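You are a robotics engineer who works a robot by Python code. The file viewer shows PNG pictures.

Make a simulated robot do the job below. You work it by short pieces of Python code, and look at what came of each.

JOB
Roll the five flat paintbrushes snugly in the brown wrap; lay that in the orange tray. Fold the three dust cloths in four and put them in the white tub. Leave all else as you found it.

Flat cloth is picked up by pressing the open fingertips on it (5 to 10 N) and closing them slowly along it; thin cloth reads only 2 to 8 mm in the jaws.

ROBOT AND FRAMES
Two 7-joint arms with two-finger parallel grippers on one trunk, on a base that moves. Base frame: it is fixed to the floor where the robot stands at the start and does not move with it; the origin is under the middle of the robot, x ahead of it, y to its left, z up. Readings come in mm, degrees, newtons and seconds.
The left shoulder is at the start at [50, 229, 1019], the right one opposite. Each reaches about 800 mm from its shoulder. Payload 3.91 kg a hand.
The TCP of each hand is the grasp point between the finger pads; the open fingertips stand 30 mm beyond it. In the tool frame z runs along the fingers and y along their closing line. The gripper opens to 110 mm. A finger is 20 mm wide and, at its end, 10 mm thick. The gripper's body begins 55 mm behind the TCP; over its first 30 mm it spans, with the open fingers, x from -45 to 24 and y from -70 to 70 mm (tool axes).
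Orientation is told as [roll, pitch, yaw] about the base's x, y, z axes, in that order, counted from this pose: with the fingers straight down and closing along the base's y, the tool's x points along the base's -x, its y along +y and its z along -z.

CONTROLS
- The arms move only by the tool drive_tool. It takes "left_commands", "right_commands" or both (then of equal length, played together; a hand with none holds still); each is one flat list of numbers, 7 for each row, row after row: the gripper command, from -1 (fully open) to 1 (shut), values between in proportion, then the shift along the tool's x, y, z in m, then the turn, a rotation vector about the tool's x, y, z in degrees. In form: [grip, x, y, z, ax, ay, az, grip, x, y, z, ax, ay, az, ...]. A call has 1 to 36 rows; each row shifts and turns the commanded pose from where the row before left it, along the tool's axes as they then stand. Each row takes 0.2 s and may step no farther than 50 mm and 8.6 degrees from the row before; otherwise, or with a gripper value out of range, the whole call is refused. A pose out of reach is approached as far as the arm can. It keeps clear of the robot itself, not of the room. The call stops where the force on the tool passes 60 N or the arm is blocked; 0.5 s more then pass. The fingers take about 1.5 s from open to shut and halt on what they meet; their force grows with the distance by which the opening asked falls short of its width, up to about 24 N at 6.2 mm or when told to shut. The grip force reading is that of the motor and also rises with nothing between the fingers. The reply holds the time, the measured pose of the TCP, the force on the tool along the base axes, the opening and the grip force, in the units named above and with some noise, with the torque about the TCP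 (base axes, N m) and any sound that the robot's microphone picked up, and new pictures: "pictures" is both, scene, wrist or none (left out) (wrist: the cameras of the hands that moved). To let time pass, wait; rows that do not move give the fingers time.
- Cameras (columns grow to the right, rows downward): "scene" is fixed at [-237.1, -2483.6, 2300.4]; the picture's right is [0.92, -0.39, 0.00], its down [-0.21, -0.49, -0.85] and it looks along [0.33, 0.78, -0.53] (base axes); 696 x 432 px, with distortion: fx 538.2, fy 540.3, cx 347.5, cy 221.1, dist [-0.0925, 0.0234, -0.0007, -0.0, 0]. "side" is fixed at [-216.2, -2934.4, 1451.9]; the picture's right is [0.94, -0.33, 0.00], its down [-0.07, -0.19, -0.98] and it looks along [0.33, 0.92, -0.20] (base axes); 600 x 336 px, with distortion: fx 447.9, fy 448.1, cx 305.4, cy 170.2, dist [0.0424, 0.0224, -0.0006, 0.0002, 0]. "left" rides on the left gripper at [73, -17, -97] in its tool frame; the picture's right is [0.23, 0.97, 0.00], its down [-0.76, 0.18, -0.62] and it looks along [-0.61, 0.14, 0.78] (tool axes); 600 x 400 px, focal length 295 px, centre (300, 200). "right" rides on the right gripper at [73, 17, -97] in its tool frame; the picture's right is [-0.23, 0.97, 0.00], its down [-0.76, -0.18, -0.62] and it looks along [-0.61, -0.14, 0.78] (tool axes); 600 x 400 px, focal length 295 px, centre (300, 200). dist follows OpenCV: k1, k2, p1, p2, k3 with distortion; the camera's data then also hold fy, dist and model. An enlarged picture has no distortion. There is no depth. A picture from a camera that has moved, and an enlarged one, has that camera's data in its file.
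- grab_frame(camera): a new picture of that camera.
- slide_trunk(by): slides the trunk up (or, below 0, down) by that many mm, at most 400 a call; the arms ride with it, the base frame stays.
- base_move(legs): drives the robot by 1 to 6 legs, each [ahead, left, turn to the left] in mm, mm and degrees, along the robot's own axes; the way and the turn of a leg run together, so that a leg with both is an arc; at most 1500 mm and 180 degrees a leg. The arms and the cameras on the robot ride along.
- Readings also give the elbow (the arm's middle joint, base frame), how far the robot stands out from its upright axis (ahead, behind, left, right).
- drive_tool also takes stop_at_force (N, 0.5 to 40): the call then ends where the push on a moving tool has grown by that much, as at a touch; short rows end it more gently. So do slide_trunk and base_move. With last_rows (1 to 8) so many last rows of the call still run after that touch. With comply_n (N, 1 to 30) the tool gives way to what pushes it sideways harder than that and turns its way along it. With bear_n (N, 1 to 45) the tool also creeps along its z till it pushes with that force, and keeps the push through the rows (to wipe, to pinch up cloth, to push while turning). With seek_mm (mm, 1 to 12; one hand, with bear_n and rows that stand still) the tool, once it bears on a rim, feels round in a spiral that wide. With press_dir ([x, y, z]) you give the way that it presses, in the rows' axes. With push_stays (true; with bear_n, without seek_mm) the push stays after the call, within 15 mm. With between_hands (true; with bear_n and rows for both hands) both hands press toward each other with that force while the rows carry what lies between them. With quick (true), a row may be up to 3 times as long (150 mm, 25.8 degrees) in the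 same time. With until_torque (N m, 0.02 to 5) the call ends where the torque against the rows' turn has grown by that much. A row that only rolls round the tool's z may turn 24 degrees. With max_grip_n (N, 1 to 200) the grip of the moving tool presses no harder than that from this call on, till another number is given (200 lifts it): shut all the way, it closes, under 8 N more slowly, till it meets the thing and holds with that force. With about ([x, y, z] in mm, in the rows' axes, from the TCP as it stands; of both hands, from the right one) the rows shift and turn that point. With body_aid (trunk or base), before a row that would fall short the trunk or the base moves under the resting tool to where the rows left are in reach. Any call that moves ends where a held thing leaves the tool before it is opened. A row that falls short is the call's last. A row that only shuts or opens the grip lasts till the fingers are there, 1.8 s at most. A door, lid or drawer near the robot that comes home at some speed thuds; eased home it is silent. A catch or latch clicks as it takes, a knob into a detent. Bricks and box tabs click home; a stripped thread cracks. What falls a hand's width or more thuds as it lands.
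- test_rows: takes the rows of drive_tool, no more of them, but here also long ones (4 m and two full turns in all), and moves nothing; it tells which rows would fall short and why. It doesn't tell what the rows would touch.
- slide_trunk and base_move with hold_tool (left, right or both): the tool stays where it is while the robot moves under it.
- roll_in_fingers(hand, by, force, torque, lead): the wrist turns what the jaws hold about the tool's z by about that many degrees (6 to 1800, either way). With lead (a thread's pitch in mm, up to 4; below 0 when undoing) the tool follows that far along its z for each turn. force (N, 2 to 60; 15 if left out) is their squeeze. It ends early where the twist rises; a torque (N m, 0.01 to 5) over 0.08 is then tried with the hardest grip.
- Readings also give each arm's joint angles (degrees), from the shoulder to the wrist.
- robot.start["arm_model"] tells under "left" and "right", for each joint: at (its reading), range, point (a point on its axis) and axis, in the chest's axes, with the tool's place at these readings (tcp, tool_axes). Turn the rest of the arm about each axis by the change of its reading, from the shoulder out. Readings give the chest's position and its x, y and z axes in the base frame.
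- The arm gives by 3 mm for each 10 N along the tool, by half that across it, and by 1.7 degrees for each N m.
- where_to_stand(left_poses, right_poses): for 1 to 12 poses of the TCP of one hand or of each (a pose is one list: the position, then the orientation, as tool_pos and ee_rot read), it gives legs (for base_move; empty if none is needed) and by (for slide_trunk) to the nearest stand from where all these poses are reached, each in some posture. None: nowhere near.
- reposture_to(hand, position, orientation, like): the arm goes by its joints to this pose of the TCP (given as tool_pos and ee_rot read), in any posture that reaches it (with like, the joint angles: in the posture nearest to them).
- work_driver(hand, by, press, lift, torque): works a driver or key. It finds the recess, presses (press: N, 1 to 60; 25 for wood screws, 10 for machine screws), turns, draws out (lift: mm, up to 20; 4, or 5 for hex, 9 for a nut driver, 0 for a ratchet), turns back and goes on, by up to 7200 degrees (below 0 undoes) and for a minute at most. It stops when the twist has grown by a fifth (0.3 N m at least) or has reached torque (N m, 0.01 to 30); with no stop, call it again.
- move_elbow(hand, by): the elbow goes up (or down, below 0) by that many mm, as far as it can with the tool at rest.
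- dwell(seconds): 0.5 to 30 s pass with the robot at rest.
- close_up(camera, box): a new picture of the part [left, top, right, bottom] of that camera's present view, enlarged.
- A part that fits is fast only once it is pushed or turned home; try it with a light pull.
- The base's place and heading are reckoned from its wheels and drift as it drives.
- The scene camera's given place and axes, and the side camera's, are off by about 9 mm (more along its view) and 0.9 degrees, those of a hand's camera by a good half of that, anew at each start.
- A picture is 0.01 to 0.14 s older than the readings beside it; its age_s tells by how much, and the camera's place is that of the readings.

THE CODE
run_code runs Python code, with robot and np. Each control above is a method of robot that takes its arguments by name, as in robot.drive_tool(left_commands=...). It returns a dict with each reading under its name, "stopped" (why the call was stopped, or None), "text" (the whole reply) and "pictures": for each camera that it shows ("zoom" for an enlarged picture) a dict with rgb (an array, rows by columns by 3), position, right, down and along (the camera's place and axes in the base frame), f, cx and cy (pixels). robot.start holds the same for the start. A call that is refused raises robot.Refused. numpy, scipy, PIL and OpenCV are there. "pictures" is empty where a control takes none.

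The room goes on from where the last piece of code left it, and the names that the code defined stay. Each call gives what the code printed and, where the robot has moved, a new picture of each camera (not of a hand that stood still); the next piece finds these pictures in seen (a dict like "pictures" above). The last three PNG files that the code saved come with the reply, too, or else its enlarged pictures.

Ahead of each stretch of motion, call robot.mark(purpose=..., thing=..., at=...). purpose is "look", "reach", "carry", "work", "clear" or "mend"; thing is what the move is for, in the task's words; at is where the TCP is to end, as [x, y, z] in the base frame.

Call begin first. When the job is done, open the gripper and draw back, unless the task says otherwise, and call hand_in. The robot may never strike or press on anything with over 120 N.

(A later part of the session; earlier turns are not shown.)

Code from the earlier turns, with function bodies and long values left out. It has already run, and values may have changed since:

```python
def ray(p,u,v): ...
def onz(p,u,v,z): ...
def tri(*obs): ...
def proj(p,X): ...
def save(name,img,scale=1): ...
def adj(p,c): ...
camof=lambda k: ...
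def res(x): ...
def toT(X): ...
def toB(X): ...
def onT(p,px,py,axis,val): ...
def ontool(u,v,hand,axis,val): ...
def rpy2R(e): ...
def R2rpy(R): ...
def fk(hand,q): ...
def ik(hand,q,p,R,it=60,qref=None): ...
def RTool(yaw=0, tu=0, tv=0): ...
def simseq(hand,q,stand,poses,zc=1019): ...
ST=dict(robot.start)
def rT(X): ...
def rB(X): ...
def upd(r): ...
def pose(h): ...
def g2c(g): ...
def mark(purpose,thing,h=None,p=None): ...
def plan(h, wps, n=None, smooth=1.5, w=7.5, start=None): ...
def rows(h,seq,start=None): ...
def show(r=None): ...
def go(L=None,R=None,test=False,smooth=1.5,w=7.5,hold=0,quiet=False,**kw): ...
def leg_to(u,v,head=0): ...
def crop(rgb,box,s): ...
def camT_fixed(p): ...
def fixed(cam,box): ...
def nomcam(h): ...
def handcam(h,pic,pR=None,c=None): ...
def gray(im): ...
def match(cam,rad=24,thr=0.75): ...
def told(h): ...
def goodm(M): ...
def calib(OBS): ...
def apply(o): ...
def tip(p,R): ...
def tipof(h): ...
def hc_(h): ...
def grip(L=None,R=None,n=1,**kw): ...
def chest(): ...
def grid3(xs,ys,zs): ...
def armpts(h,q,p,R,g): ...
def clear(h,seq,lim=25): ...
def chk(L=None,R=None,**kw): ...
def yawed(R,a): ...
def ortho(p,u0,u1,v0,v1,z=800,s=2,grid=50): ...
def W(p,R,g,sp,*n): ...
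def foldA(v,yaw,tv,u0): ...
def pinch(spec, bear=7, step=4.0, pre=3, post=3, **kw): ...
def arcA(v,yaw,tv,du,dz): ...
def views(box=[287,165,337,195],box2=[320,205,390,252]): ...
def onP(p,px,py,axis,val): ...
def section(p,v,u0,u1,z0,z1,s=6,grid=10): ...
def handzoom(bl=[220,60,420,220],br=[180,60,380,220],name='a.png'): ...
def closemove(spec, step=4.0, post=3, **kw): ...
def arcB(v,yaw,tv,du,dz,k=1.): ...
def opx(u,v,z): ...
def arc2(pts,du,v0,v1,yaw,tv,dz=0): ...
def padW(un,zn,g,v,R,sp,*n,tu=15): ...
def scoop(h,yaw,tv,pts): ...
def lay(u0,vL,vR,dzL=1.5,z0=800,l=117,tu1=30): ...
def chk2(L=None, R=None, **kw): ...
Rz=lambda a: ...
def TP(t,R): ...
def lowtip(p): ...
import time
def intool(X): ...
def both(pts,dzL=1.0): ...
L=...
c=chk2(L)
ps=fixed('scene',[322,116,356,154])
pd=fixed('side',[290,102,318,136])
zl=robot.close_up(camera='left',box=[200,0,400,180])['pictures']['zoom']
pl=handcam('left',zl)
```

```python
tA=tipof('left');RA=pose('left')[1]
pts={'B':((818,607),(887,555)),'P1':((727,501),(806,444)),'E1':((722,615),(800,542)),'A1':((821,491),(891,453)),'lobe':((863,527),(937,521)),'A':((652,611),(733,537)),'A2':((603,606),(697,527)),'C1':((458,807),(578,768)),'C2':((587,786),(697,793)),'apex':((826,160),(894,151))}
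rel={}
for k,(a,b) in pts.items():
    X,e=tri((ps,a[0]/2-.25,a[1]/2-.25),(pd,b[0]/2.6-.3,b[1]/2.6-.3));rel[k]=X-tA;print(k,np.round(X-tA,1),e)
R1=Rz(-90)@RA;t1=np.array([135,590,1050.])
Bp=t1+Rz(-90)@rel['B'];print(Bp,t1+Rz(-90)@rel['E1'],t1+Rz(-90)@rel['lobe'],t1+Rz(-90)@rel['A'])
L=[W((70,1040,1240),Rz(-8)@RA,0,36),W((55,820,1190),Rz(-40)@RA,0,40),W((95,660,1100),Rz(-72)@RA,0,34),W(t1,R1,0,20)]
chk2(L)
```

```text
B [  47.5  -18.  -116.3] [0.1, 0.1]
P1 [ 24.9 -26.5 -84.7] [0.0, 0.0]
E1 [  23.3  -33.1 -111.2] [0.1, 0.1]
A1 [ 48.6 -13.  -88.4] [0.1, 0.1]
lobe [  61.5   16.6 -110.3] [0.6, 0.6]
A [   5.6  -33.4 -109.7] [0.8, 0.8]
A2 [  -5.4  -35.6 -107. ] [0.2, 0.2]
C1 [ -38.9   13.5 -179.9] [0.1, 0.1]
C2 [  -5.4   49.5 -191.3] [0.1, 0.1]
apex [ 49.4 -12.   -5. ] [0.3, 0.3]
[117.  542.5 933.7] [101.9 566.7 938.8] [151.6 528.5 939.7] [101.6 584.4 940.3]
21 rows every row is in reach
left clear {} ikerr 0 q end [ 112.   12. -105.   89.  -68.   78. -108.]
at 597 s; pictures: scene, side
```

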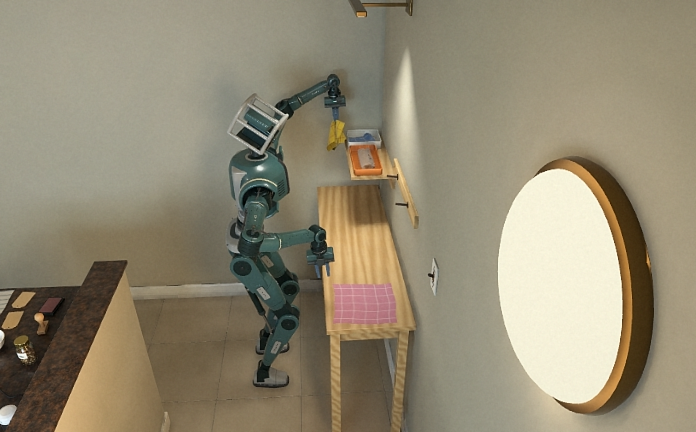

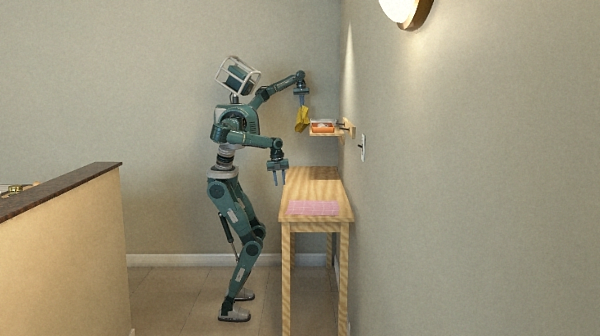

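```python
an=-122
R1=Rz(an)@RA;t1=np.array([135,590,1050.])
Bp=t1+Rz(an)@rel['B'];Ep=t1+Rz(an)@rel['E1'];print(Bp,Ep,t1+Rz(an)@rel['lobe'],t1+Rz(an)@rel['A'])
RD=RTool(-90,0,78);fd=RD[:,2]
pre=Bp-60*fd+[0,0,8]
L=[W((70,1040,1240),Rz(-10)@RA,0,36),W((55,820,1190),Rz(-48)@RA,0,40),W((95,660,1100),Rz(-92)@RA,0,34),W(t1,R1,0,20)]
R=[W((10,250,905),RTool(-90,5,8),30,10,9),W((50,330,930),RTool(-90,0,35),30,30),W((85,430,950),RTool(-90,0,65),30,26),W(pre,RD,30,16)]
c=chk2(L,R)
if c>10:
    grip(0,None,n=1,max_grip_n=200)
    mark('mend','yellow dust cloth','right',tip(Bp+22*fd,RD))
    go(L,R,hold=4,max_grip_n=200)
    time.sleep(2)
    zr=robot.close_up(camera='right',box=[180,10,420,170])['pictures']['zoom'];pr_a=handcam('right',zr);save('a.png',pr_a['rgb'],2)
    print(proj(pr_a,np.array([Bp,Ep]))*2)
    ps=fixed('scene',[330,205,370,245]);save('b.png',ps['rgb'],2);print(proj(ps,np.array([Bp,Ep]))*2)
```

```text
[ 94.6 559.2 933.7] [ 94.6 587.8 938.8] [116.5 529.  939.7] [103.7 603.  940.3]
23 rows every row is in reach
left clear {} ikerr 0 q end [ 109.   12. -102.   88.  -69.   81. -140.]
right clear {} ikerr 0 q end [  69.   64. -101.  103.   -7.   45. -115.]
between hands (114, 'fing', 'fing', 22)
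left [ 137.8  591.4 1081. ] z [-0.02, -0.05, -1.0] y [0.53, 0.85, -0.05] gap 2.5 gf 4.1 F [ 0.5 -0.6 -0.2] elbow [  26.6  878.6 1311.9] q [ 113.   11. -106.   87.  -65.   78. -141.]
right [ 94.8 470.4 960.8] z [0.0, 0.98, -0.21] y [1.0, -0.0, -0.0] gap 29.4 gf 0.1 F [ 0.4 -0.7 -0.1] elbow [-110.9  110.4 1136.8] q [  68.   64. -100.  103.   -8.   45. -115.]
t 602.6 chest [-307.1  606.7 1198.5] stopped None
  > left joints allow a turn about the tool's z of: [30.0, -340.0]
  > right joints allow a turn about the tool's z of: [310.0, -100.0]
  > stops so far: 1
[[550.1 557.6]
 [534.8 412.3]]
[[489.5 488.8]
 [480.8 401. ]]
at 604 s; pictures: scene, right, left, side, a.png, b.png
```

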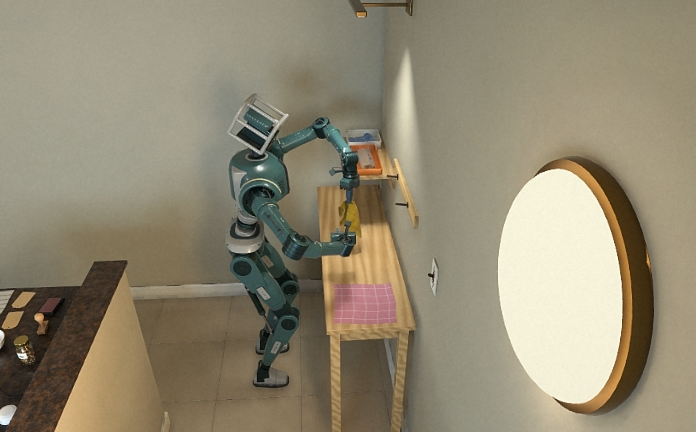

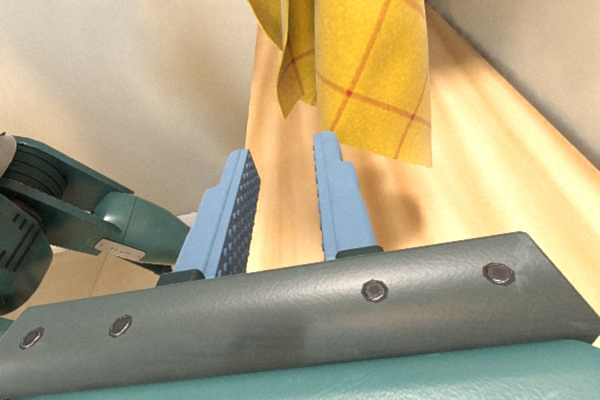

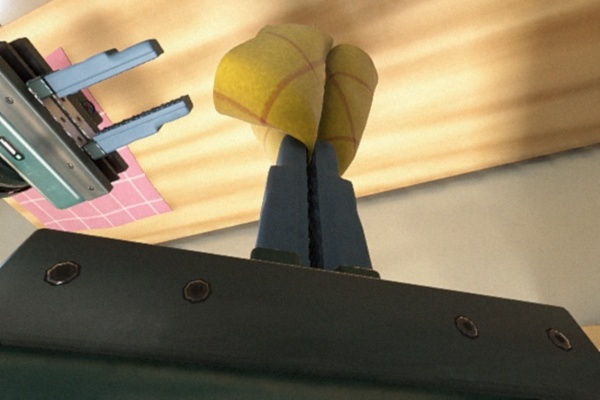

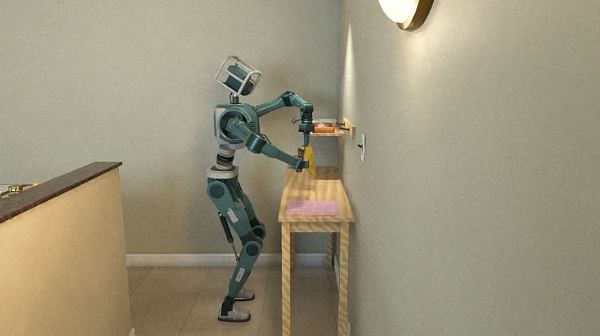

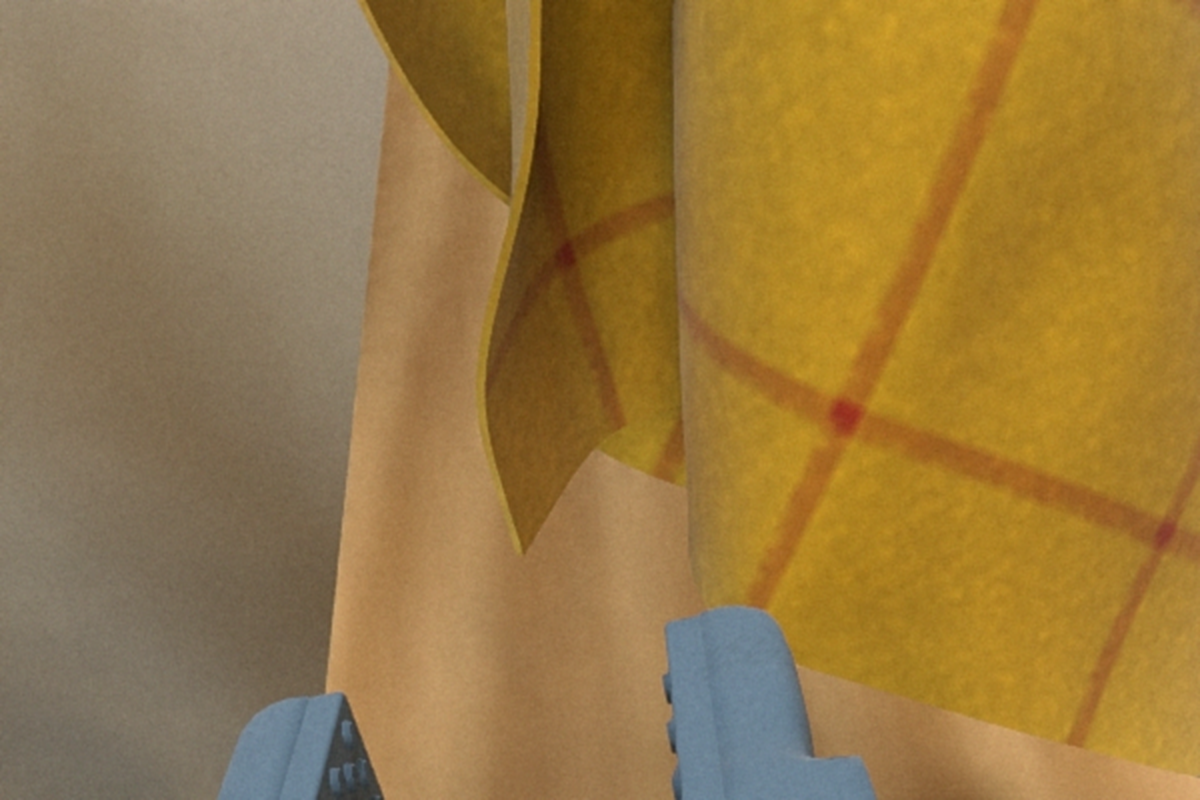

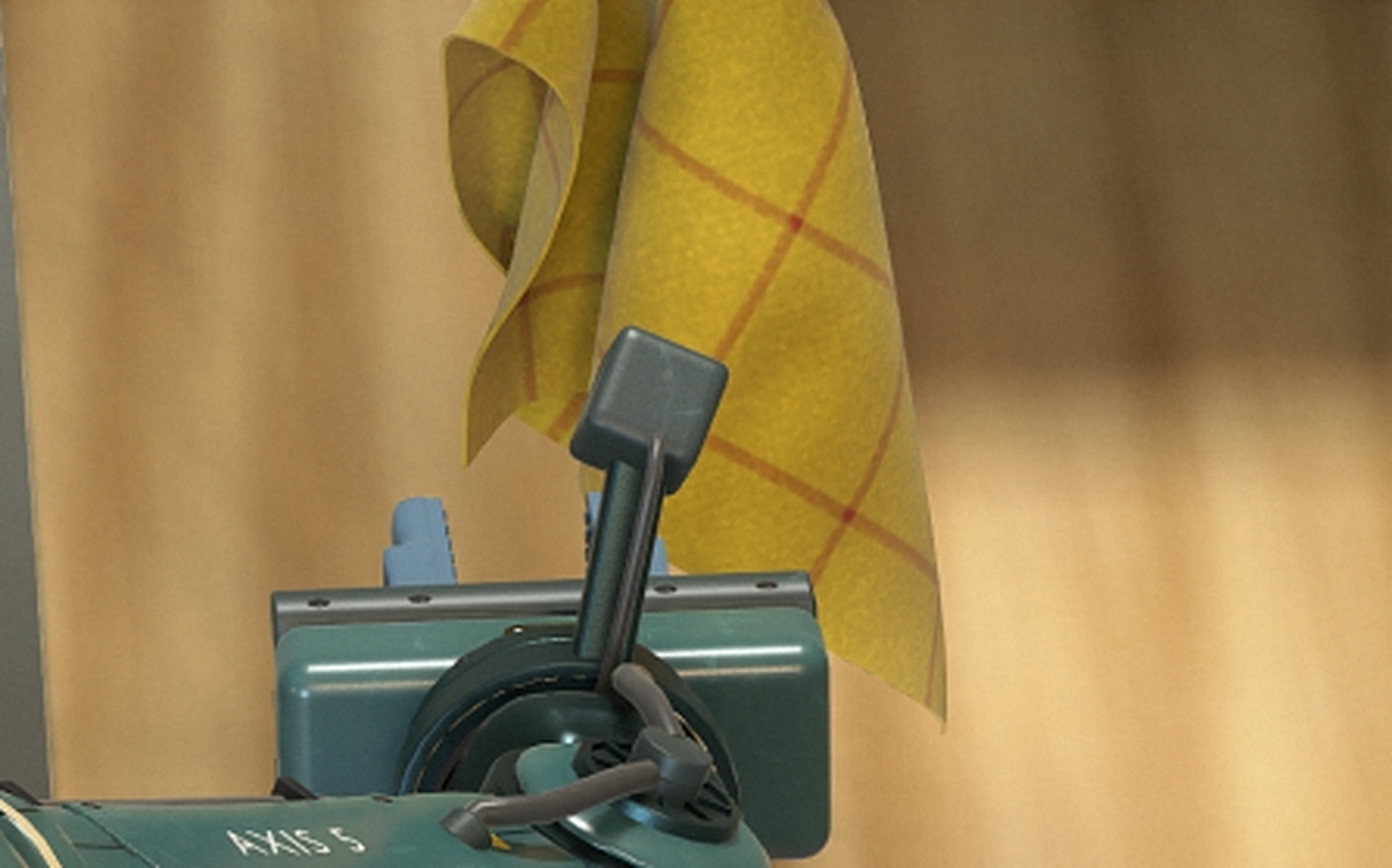

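```python
B_,e=tri((pr_a,524/2,555/2),(ps,467/2,(467+14)/2));print(B_,e)
E_,e=tri((pr_a,622/2,425/2),(ps,533/2,(400+14)/2));print(E_,e)
print([onz(pr_a,524/2,555/2,z).round(1) for z in(930,933,936)],[onz(pr_a,622/2,425/2,z).round(1) for z in(935,938)],onz(pr_a,690/2,560/2,938).round(1))
RD=Rz(-14)@RTool(-90,0,80);fd=RD[:,2]
B0=onz(pr_a,524/2,555/2,932)
tg=B0+23*np.array([0.25,0.97,0])+[0,0,10]
R=[W(tg-48*fd,RD,24,12),W(tg-30*fd,RD,22,8)]
if chk2(None,R)>10:
    go(None,R,hold=1,quiet=True);show();time.sleep(1)
    zr=robot.close_up(camera='right',box=[210,70,390,190])['pictures']['zoom'];pr2=handcam('right',zr);save('a.png',pr2['rgb'],2)
    print(tg,proj(pr2,B0[None])*2)
```

```text
[ 90.2 565.5 931.4] [0.6, 0.6]
[106.4 592.3 931.5] [0.5, 0.5]
[array([ 90.1, 566.5, 930. ]), array([ 90.8, 562.1, 933. ]), array([ 91.5, 557.7, 936. ])] [array([106.7, 585.4, 935. ]), array([107. , 580.4, 938. ])] [113.4 546.  938. ]
8 rows every row is in reach
right clear {} ikerr 0 q end [  55.   62.  -91.  115.    3.   19. -128.]
left [ 137.7  591.4 1081.1] z [-0.02, -0.05, -1.0] y [0.53, 0.85, -0.05] gap 2.5 gf 4.5 F [ 0.4 -0.7 -0.1] elbow [  26.6  878.6 1311.9] q [ 113.   11. -106.   87.  -65.   78. -141.]
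right [ 82.6 528.7 952.7] z [0.24, 0.96, -0.17] y [0.97, -0.24, -0.0] gap 22.9 gf 0.1 F [ 0.4 -0.4 -0.1] elbow [-118.4  116.4 1100.9] q [  54.   62.  -90.  115.    2.   19. -127.]
t 606.4 chest [-307.1  606.7 1198.5] stopped None
[ 96.3 585.9 942. ] [[539.2 683.4]]
at 607 s; pictures: scene, right, side, a.png
```

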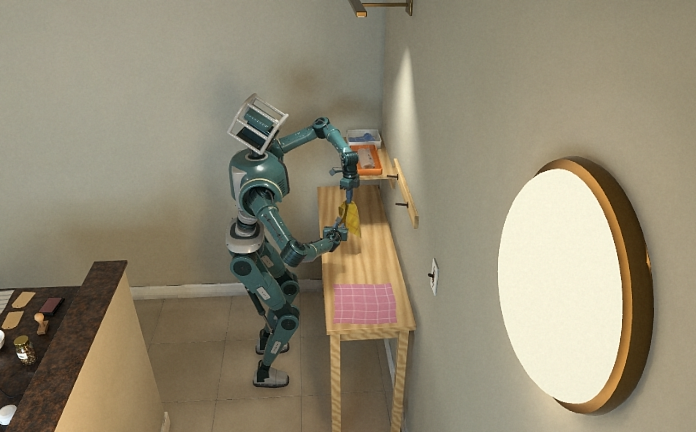

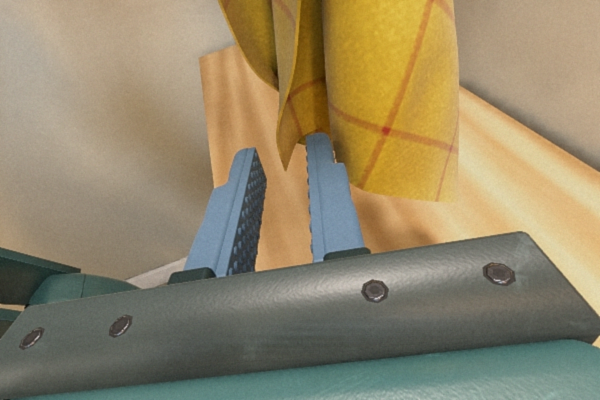

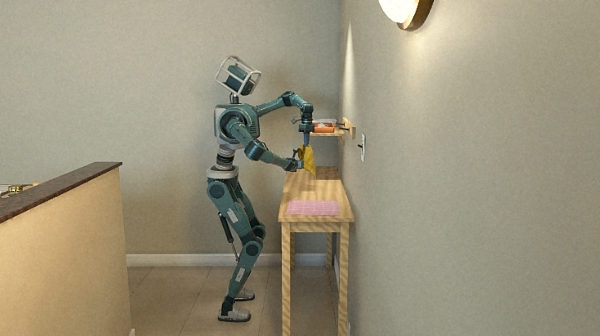

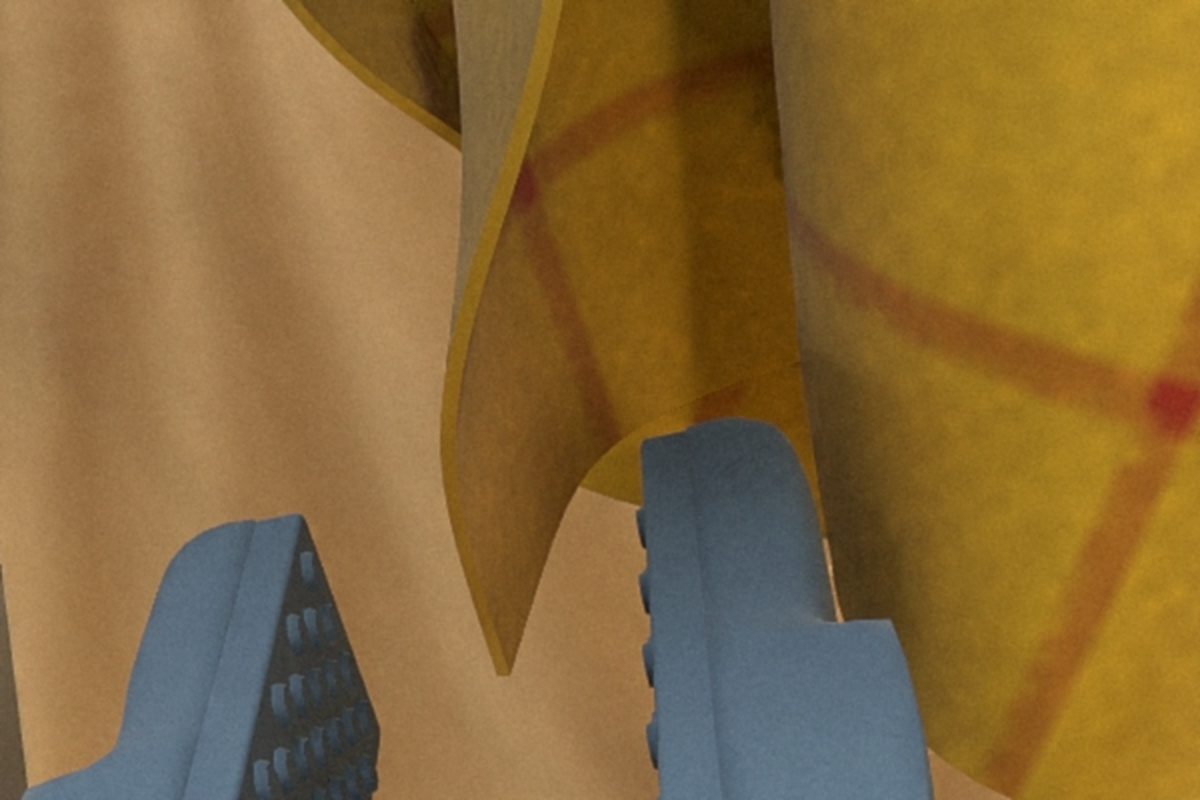

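```python
X,e=tri((pr_a,524/2,555/2),(pr2,503/2,675/2));tR=tipof('right');pR_,RR_=pose('right');print(X,e,intool(X),intool(onz(pr2,503/2,675/2,932)))
go(None,[W(tR+27*fd+[0,0,-1],RD,20,8)],hold=1,quiet=True)
zr=robot.close_up(camera='right',box=[210,90,390,210])['pictures']['zoom'];a=zr['rgb'];pr3=handcam('right',zr)
tR=tipof('right');pR_,RR_=pose('right')
save('a.png',a,2);print(intool(X),proj(pr3,X[None])*2)
```

```text
[ 88.5 577.  922.7] [0.1, 0.1] [-21.4  -5.9  22.6] [-14.   -3.7  10.6]
[-19.9  -5.7  -4.3] [[491.  709.7]]
at 608 s; pictures: scene, right, side, a.png
```

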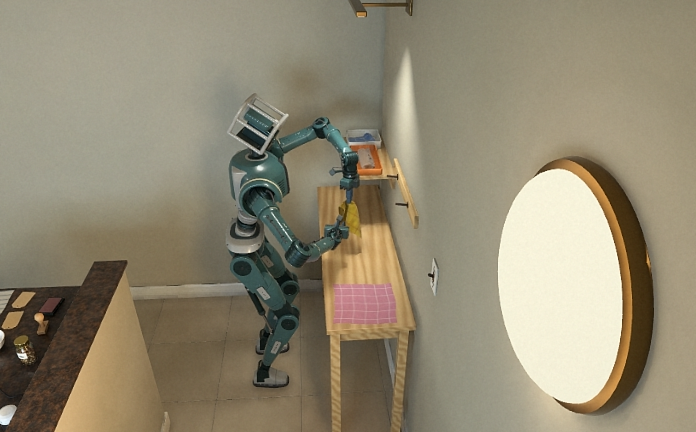

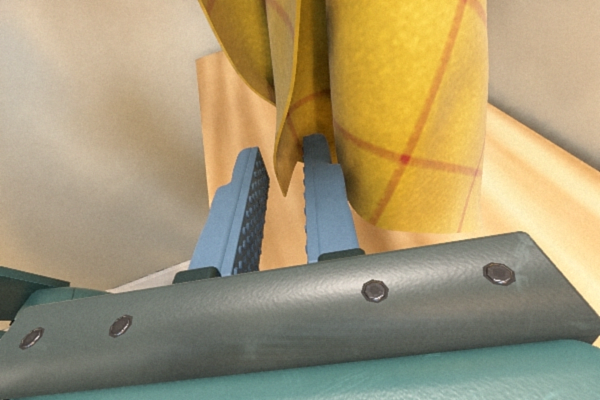

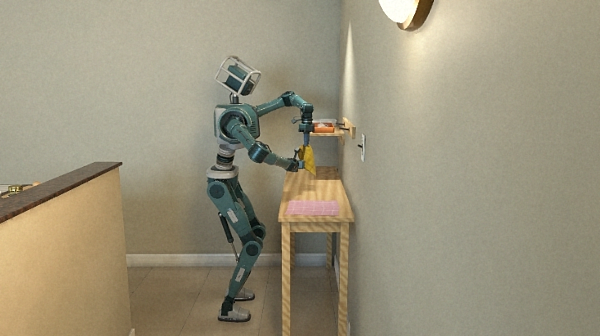

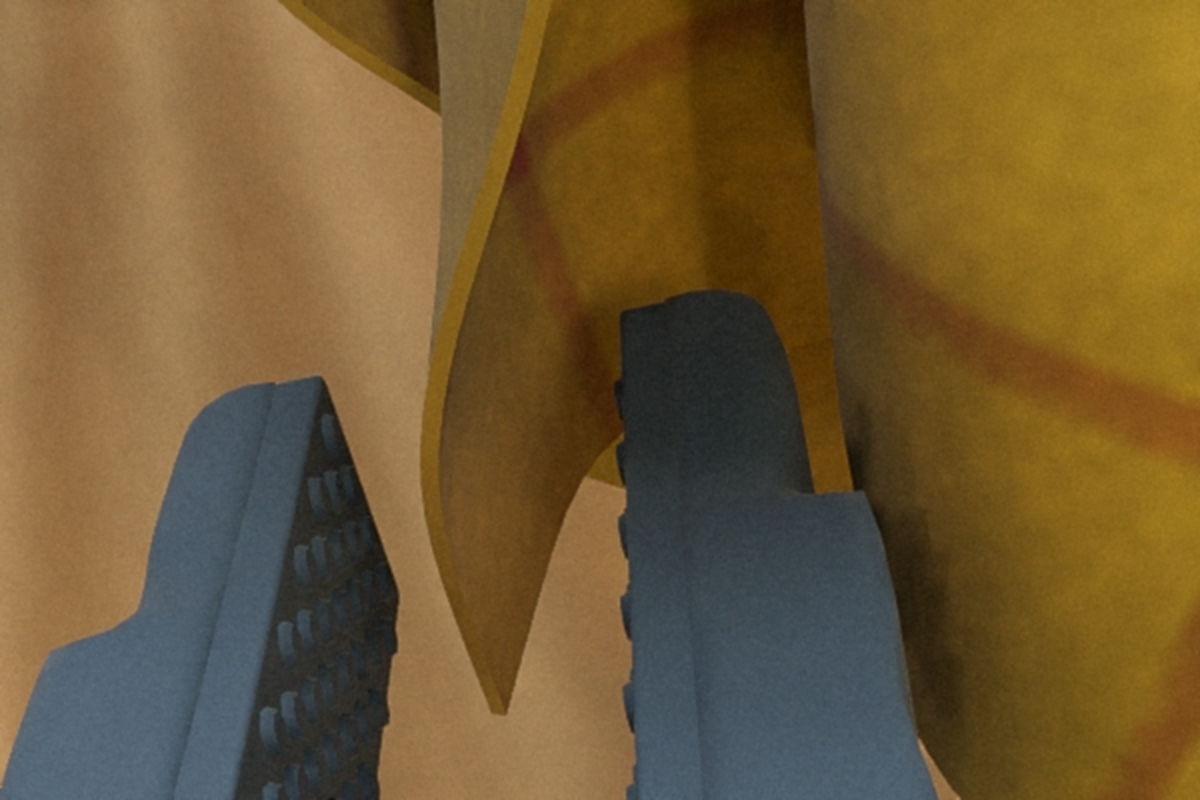

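```python
print('B',*[(intool(X),e) for X,e in [tri((pr_a,524/2,555/2),(pr2,503/2,675/2),(pr3,497/2,714/2)),tri((pr2,503/2,675/2),(pr3,497/2,714/2)),tri((pr_a,524/2,555/2),(pr3,497/2,714/2))]])
print('P1',*[(intool(X),e) for X,e in [tri((pr_a,565/2,256/2),(pr2,523/2,187/2),(pr3,515/2,160/2))]])
print('lobeX',*[(X.round(1),e) for X,e in [tri((pr_a,846/2,415/2),(pr2,1175/2,403/2))]])
ps=fixed('scene',[332,212,362,240]);save('b.png',ps['rgb'],2)
pd=fixed('side',[292,148,316,170]);save('c.png',pd['rgb'],2)
g=ST['right_finger_gap']
for s in(-1,1):
  for x in (10,-10):
    X=tR+RR_@np.array([x,s*g/2,0]);print(X.round(1),'scene',(proj(ps,X[None])[0]*2).round())
for z in(922,926,930,934):
    X=onz(pr3,497/2,714/2,z);print(z,intool(X),(proj(ps,X[None])[0]*2).round())
```

```text
B (array([-19.2,  -5.2,  -5.7]), [0.1, 0.3, 0.2]) (array([-18.8,  -5.1,  -6.4]), [0.3, 0.3]) (array([-18.7,  -4.8,  -6.6]), [0.0, 0.0])
P1 (array([17.7,  5.3, 10.1]), [0.5, 0.1, 0.4])
lobeX (array([133.6, 537. , 959. ]), [0.1, 0.1])
[ 86.6 587.  951.4] scene [443. 297.]
[ 85.8 583.7 931.7] scene [440. 412.]
[105.9 582.3 951.4] scene [564. 308.]
[105.1 579.  931.7] scene [561. 423.]
922 [-20.6  -5.4  -4.1] [461. 484.]
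926 [-17.3  -4.4  -8.5] [463. 476.]
930 [-14.   -3.4 -12.9] [465. 468.]
934 [-10.7  -2.4 -17.3] [467. 459.]
at 608 s; pictures: b.png, c.png
```

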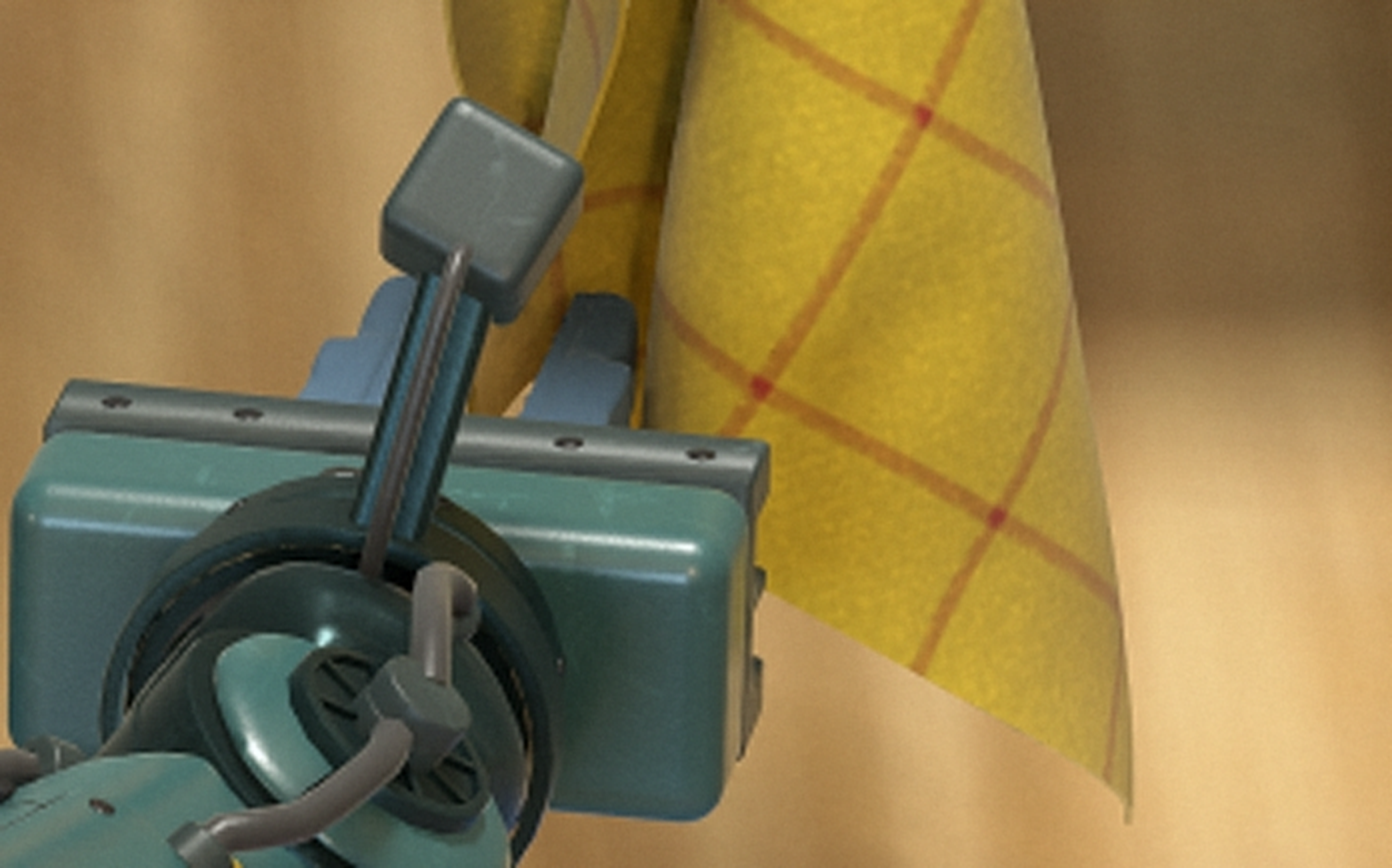

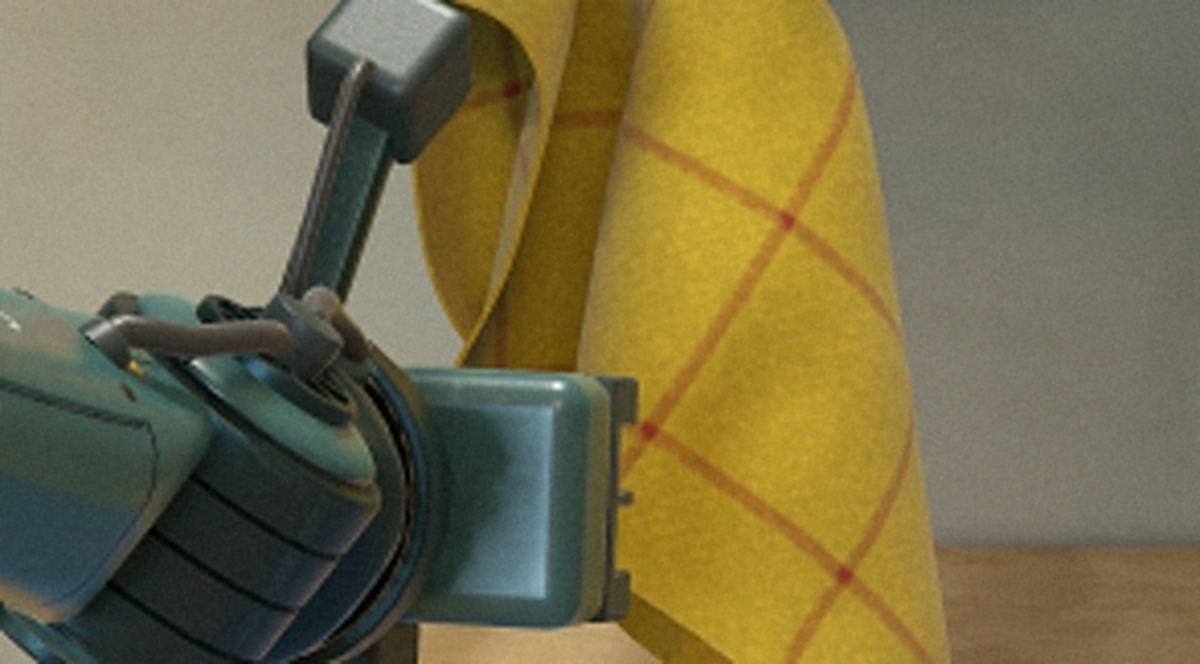

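```python
RD2=Rz(-14)@RTool(-90,0,89)
tg=tR+RR_@np.array([-5,-1.5,12])
if chk2(None,[W(tg,RD2,20,5)])>10:
    go(None,[W(tg,RD2,20,5)],hold=1,quiet=True)
    a=robot.close_up(camera='right',box=[210,90,390,210])['pictures']['zoom']['rgb']
    grip(None,0,n=1,max_grip_n=200);show()
    b=robot.close_up(camera='right',box=[210,90,390,210])['pictures']['zoom']['rgb'];save('a.png',np.hstack([a,b]),1.4)
```

```text
5 rows every row is in reach
right clear {} ikerr 0 q end [  40.   52.  -79.  107.    5.   24. -136.]
left [ 137.7  591.3 1081. ] z [-0.02, -0.05, -1.0] y [0.53, 0.85, -0.05] gap 2.5 gf 4.5 F [ 0.4 -0.7  0. ] elbow [  27.5  878.9 1312.9] q [ 113.   11. -106.   88.  -65.   78. -141.]
right [ 89.6 565.3 936.3] z [0.24, 0.97, -0.02] y [0.97, -0.24, -0.0] gap 1.9 gf 24.0 F [ 0.3 -0.1 -0.2] elbow [-113.7  146.4 1048.1] q [  42.   52.  -81.  107.    8.   24. -138.]
t 610.0 chest [-307.  607. 1199.] stopped None
at 610 s; pictures: scene, right, side, a.png
```

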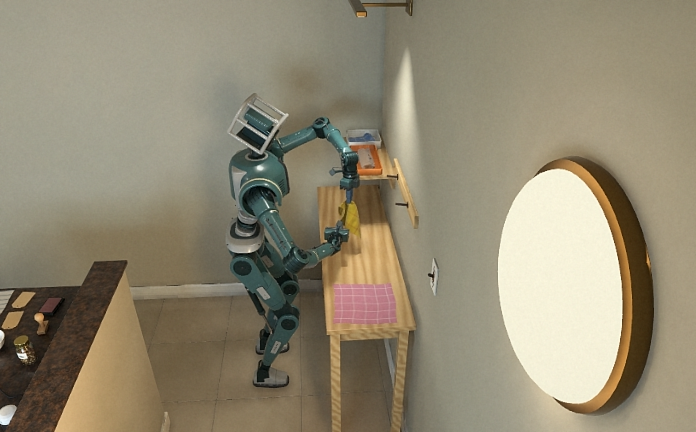

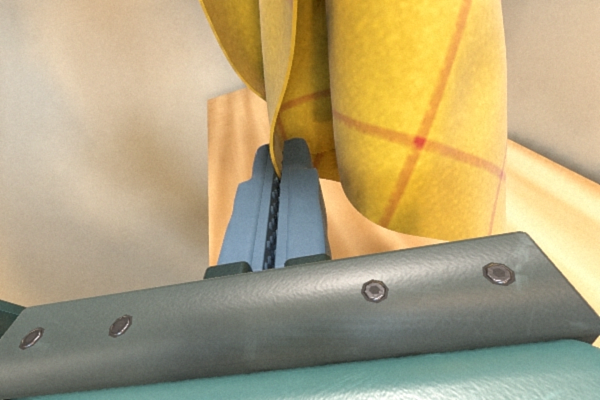

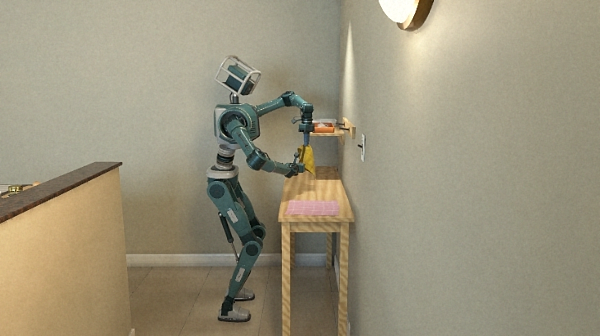

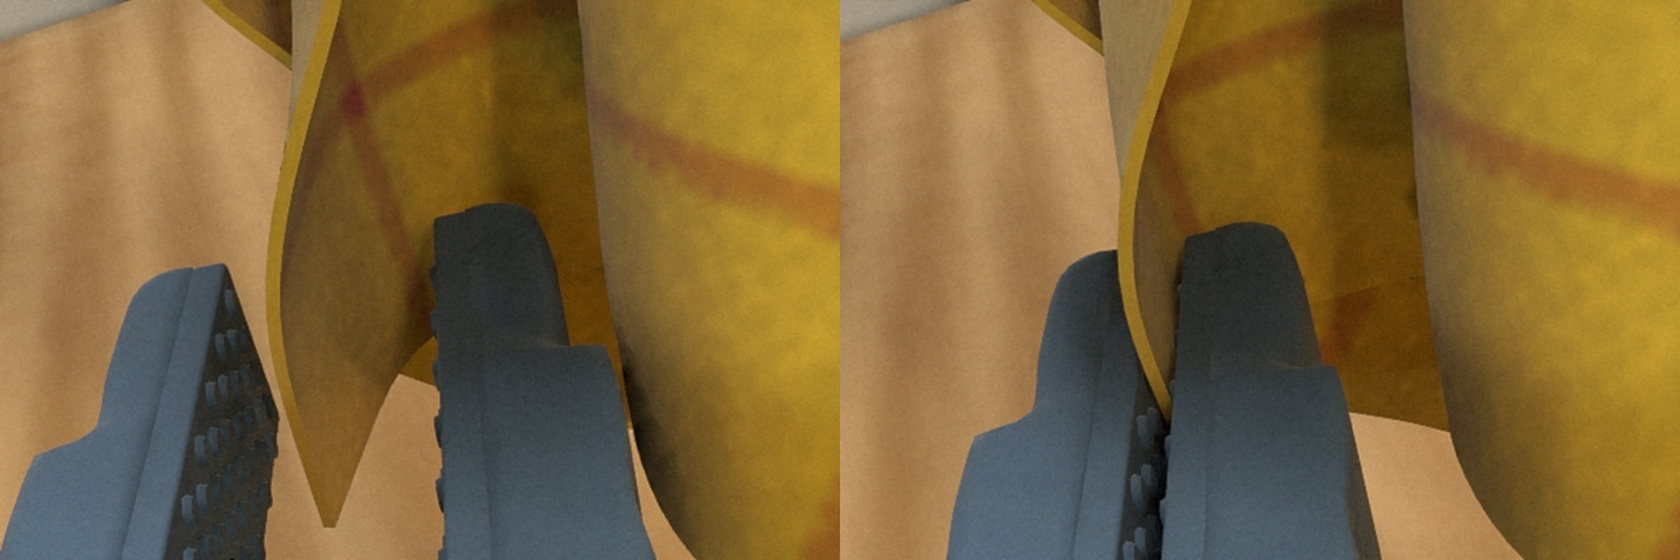

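```python
L=[W((135,592,1040),Rz(12)@R1,0,6,4),W((135,596,1025),RTool(0,0,-12),0,6,5)]
R=[W((98,555,945),Rz(-10)@RTool(-90,0,80),0,12,3),W((104,520,965),Rz(-5)@RTool(-90,0,66),0,12,3),W((108,503,990),RTool(-90,0,52),0,12,3)]
c=chk2(L,R);S=go(L,R,test=True)
print([round(float(np.linalg.norm((a[0]+30*a[1][:,2])-(b[0]+30*b[1][:,2])))) for a,b in zip(S['left'],S['right'])])
```

```text
12 rows every row is in reach
left clear {} ikerr 0 q end [ 112.   18. -110.   95.  -65.   64. -111.]
right clear {} ikerr 0 q end [ 110.   58. -129.  113.  -31.   35.  -78.]
between hands (82, 'fing', 'fing', 11)
12 rows every row is in reach
[121, 117, 113, 111, 108, 105, 104, 104, 103, 102, 102, 103]
at 610 s; pictures: scene, side
```

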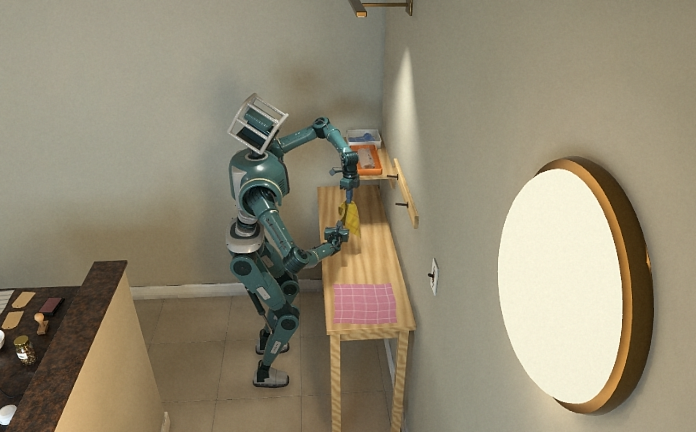

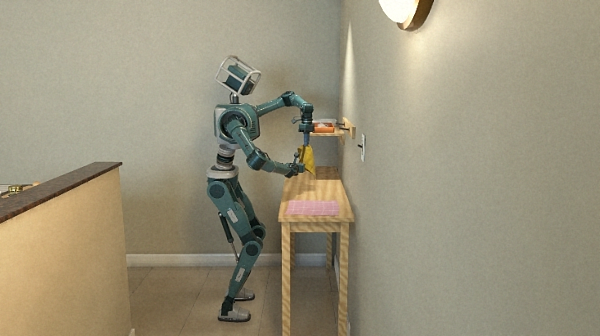

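```python
mark('mend','yellow dust cloth','right',(108,479,1008))
go(L,R,hold=3);time.sleep(1.5)
ps=fixed('scene',[328,200,378,258]);pd=fixed('side',[290,142,330,188])
save('a.png',ps['rgb'],2);save('b.png',pd['rgb'],2.4)
pl=hc_('left');pr=hc_('right');save('c.png',np.hstack([pl['rgb'],pr['rgb']]),1.5)
```

```text
left [ 135.1  601.8 1054.4] z [-0.01, -0.21, -0.98] y [0.0, 0.98, -0.21] gap 2.5 gf 5.0 F [ 0.5 -1.  -0.1] elbow [  21.9  914.9 1304. ] q [ 112.   18. -110.   95.  -65.   65. -111.]
right [ 107.5  478.1 1007.5] z [0.01, 0.79, -0.61] y [1.0, -0.01, 0.0] gap 1.9 gf 24.1 F [0.5 0.5 0.2] elbow [ -82.   124.3 1243.9] q [ 109.   58. -128.  113.  -32.   35.  -77.]
t 613.1 chest [-307.3  606.9 1198.1] stopped None
  > left joints allow a turn about the tool's z of: [60.0, -310.0]
  > right joints allow a turn about the tool's z of: [270.0, -110.0]
  > stops so far: 1
at 613 s; pictures: scene, right, left, side, a.png, b.png, c.png
```

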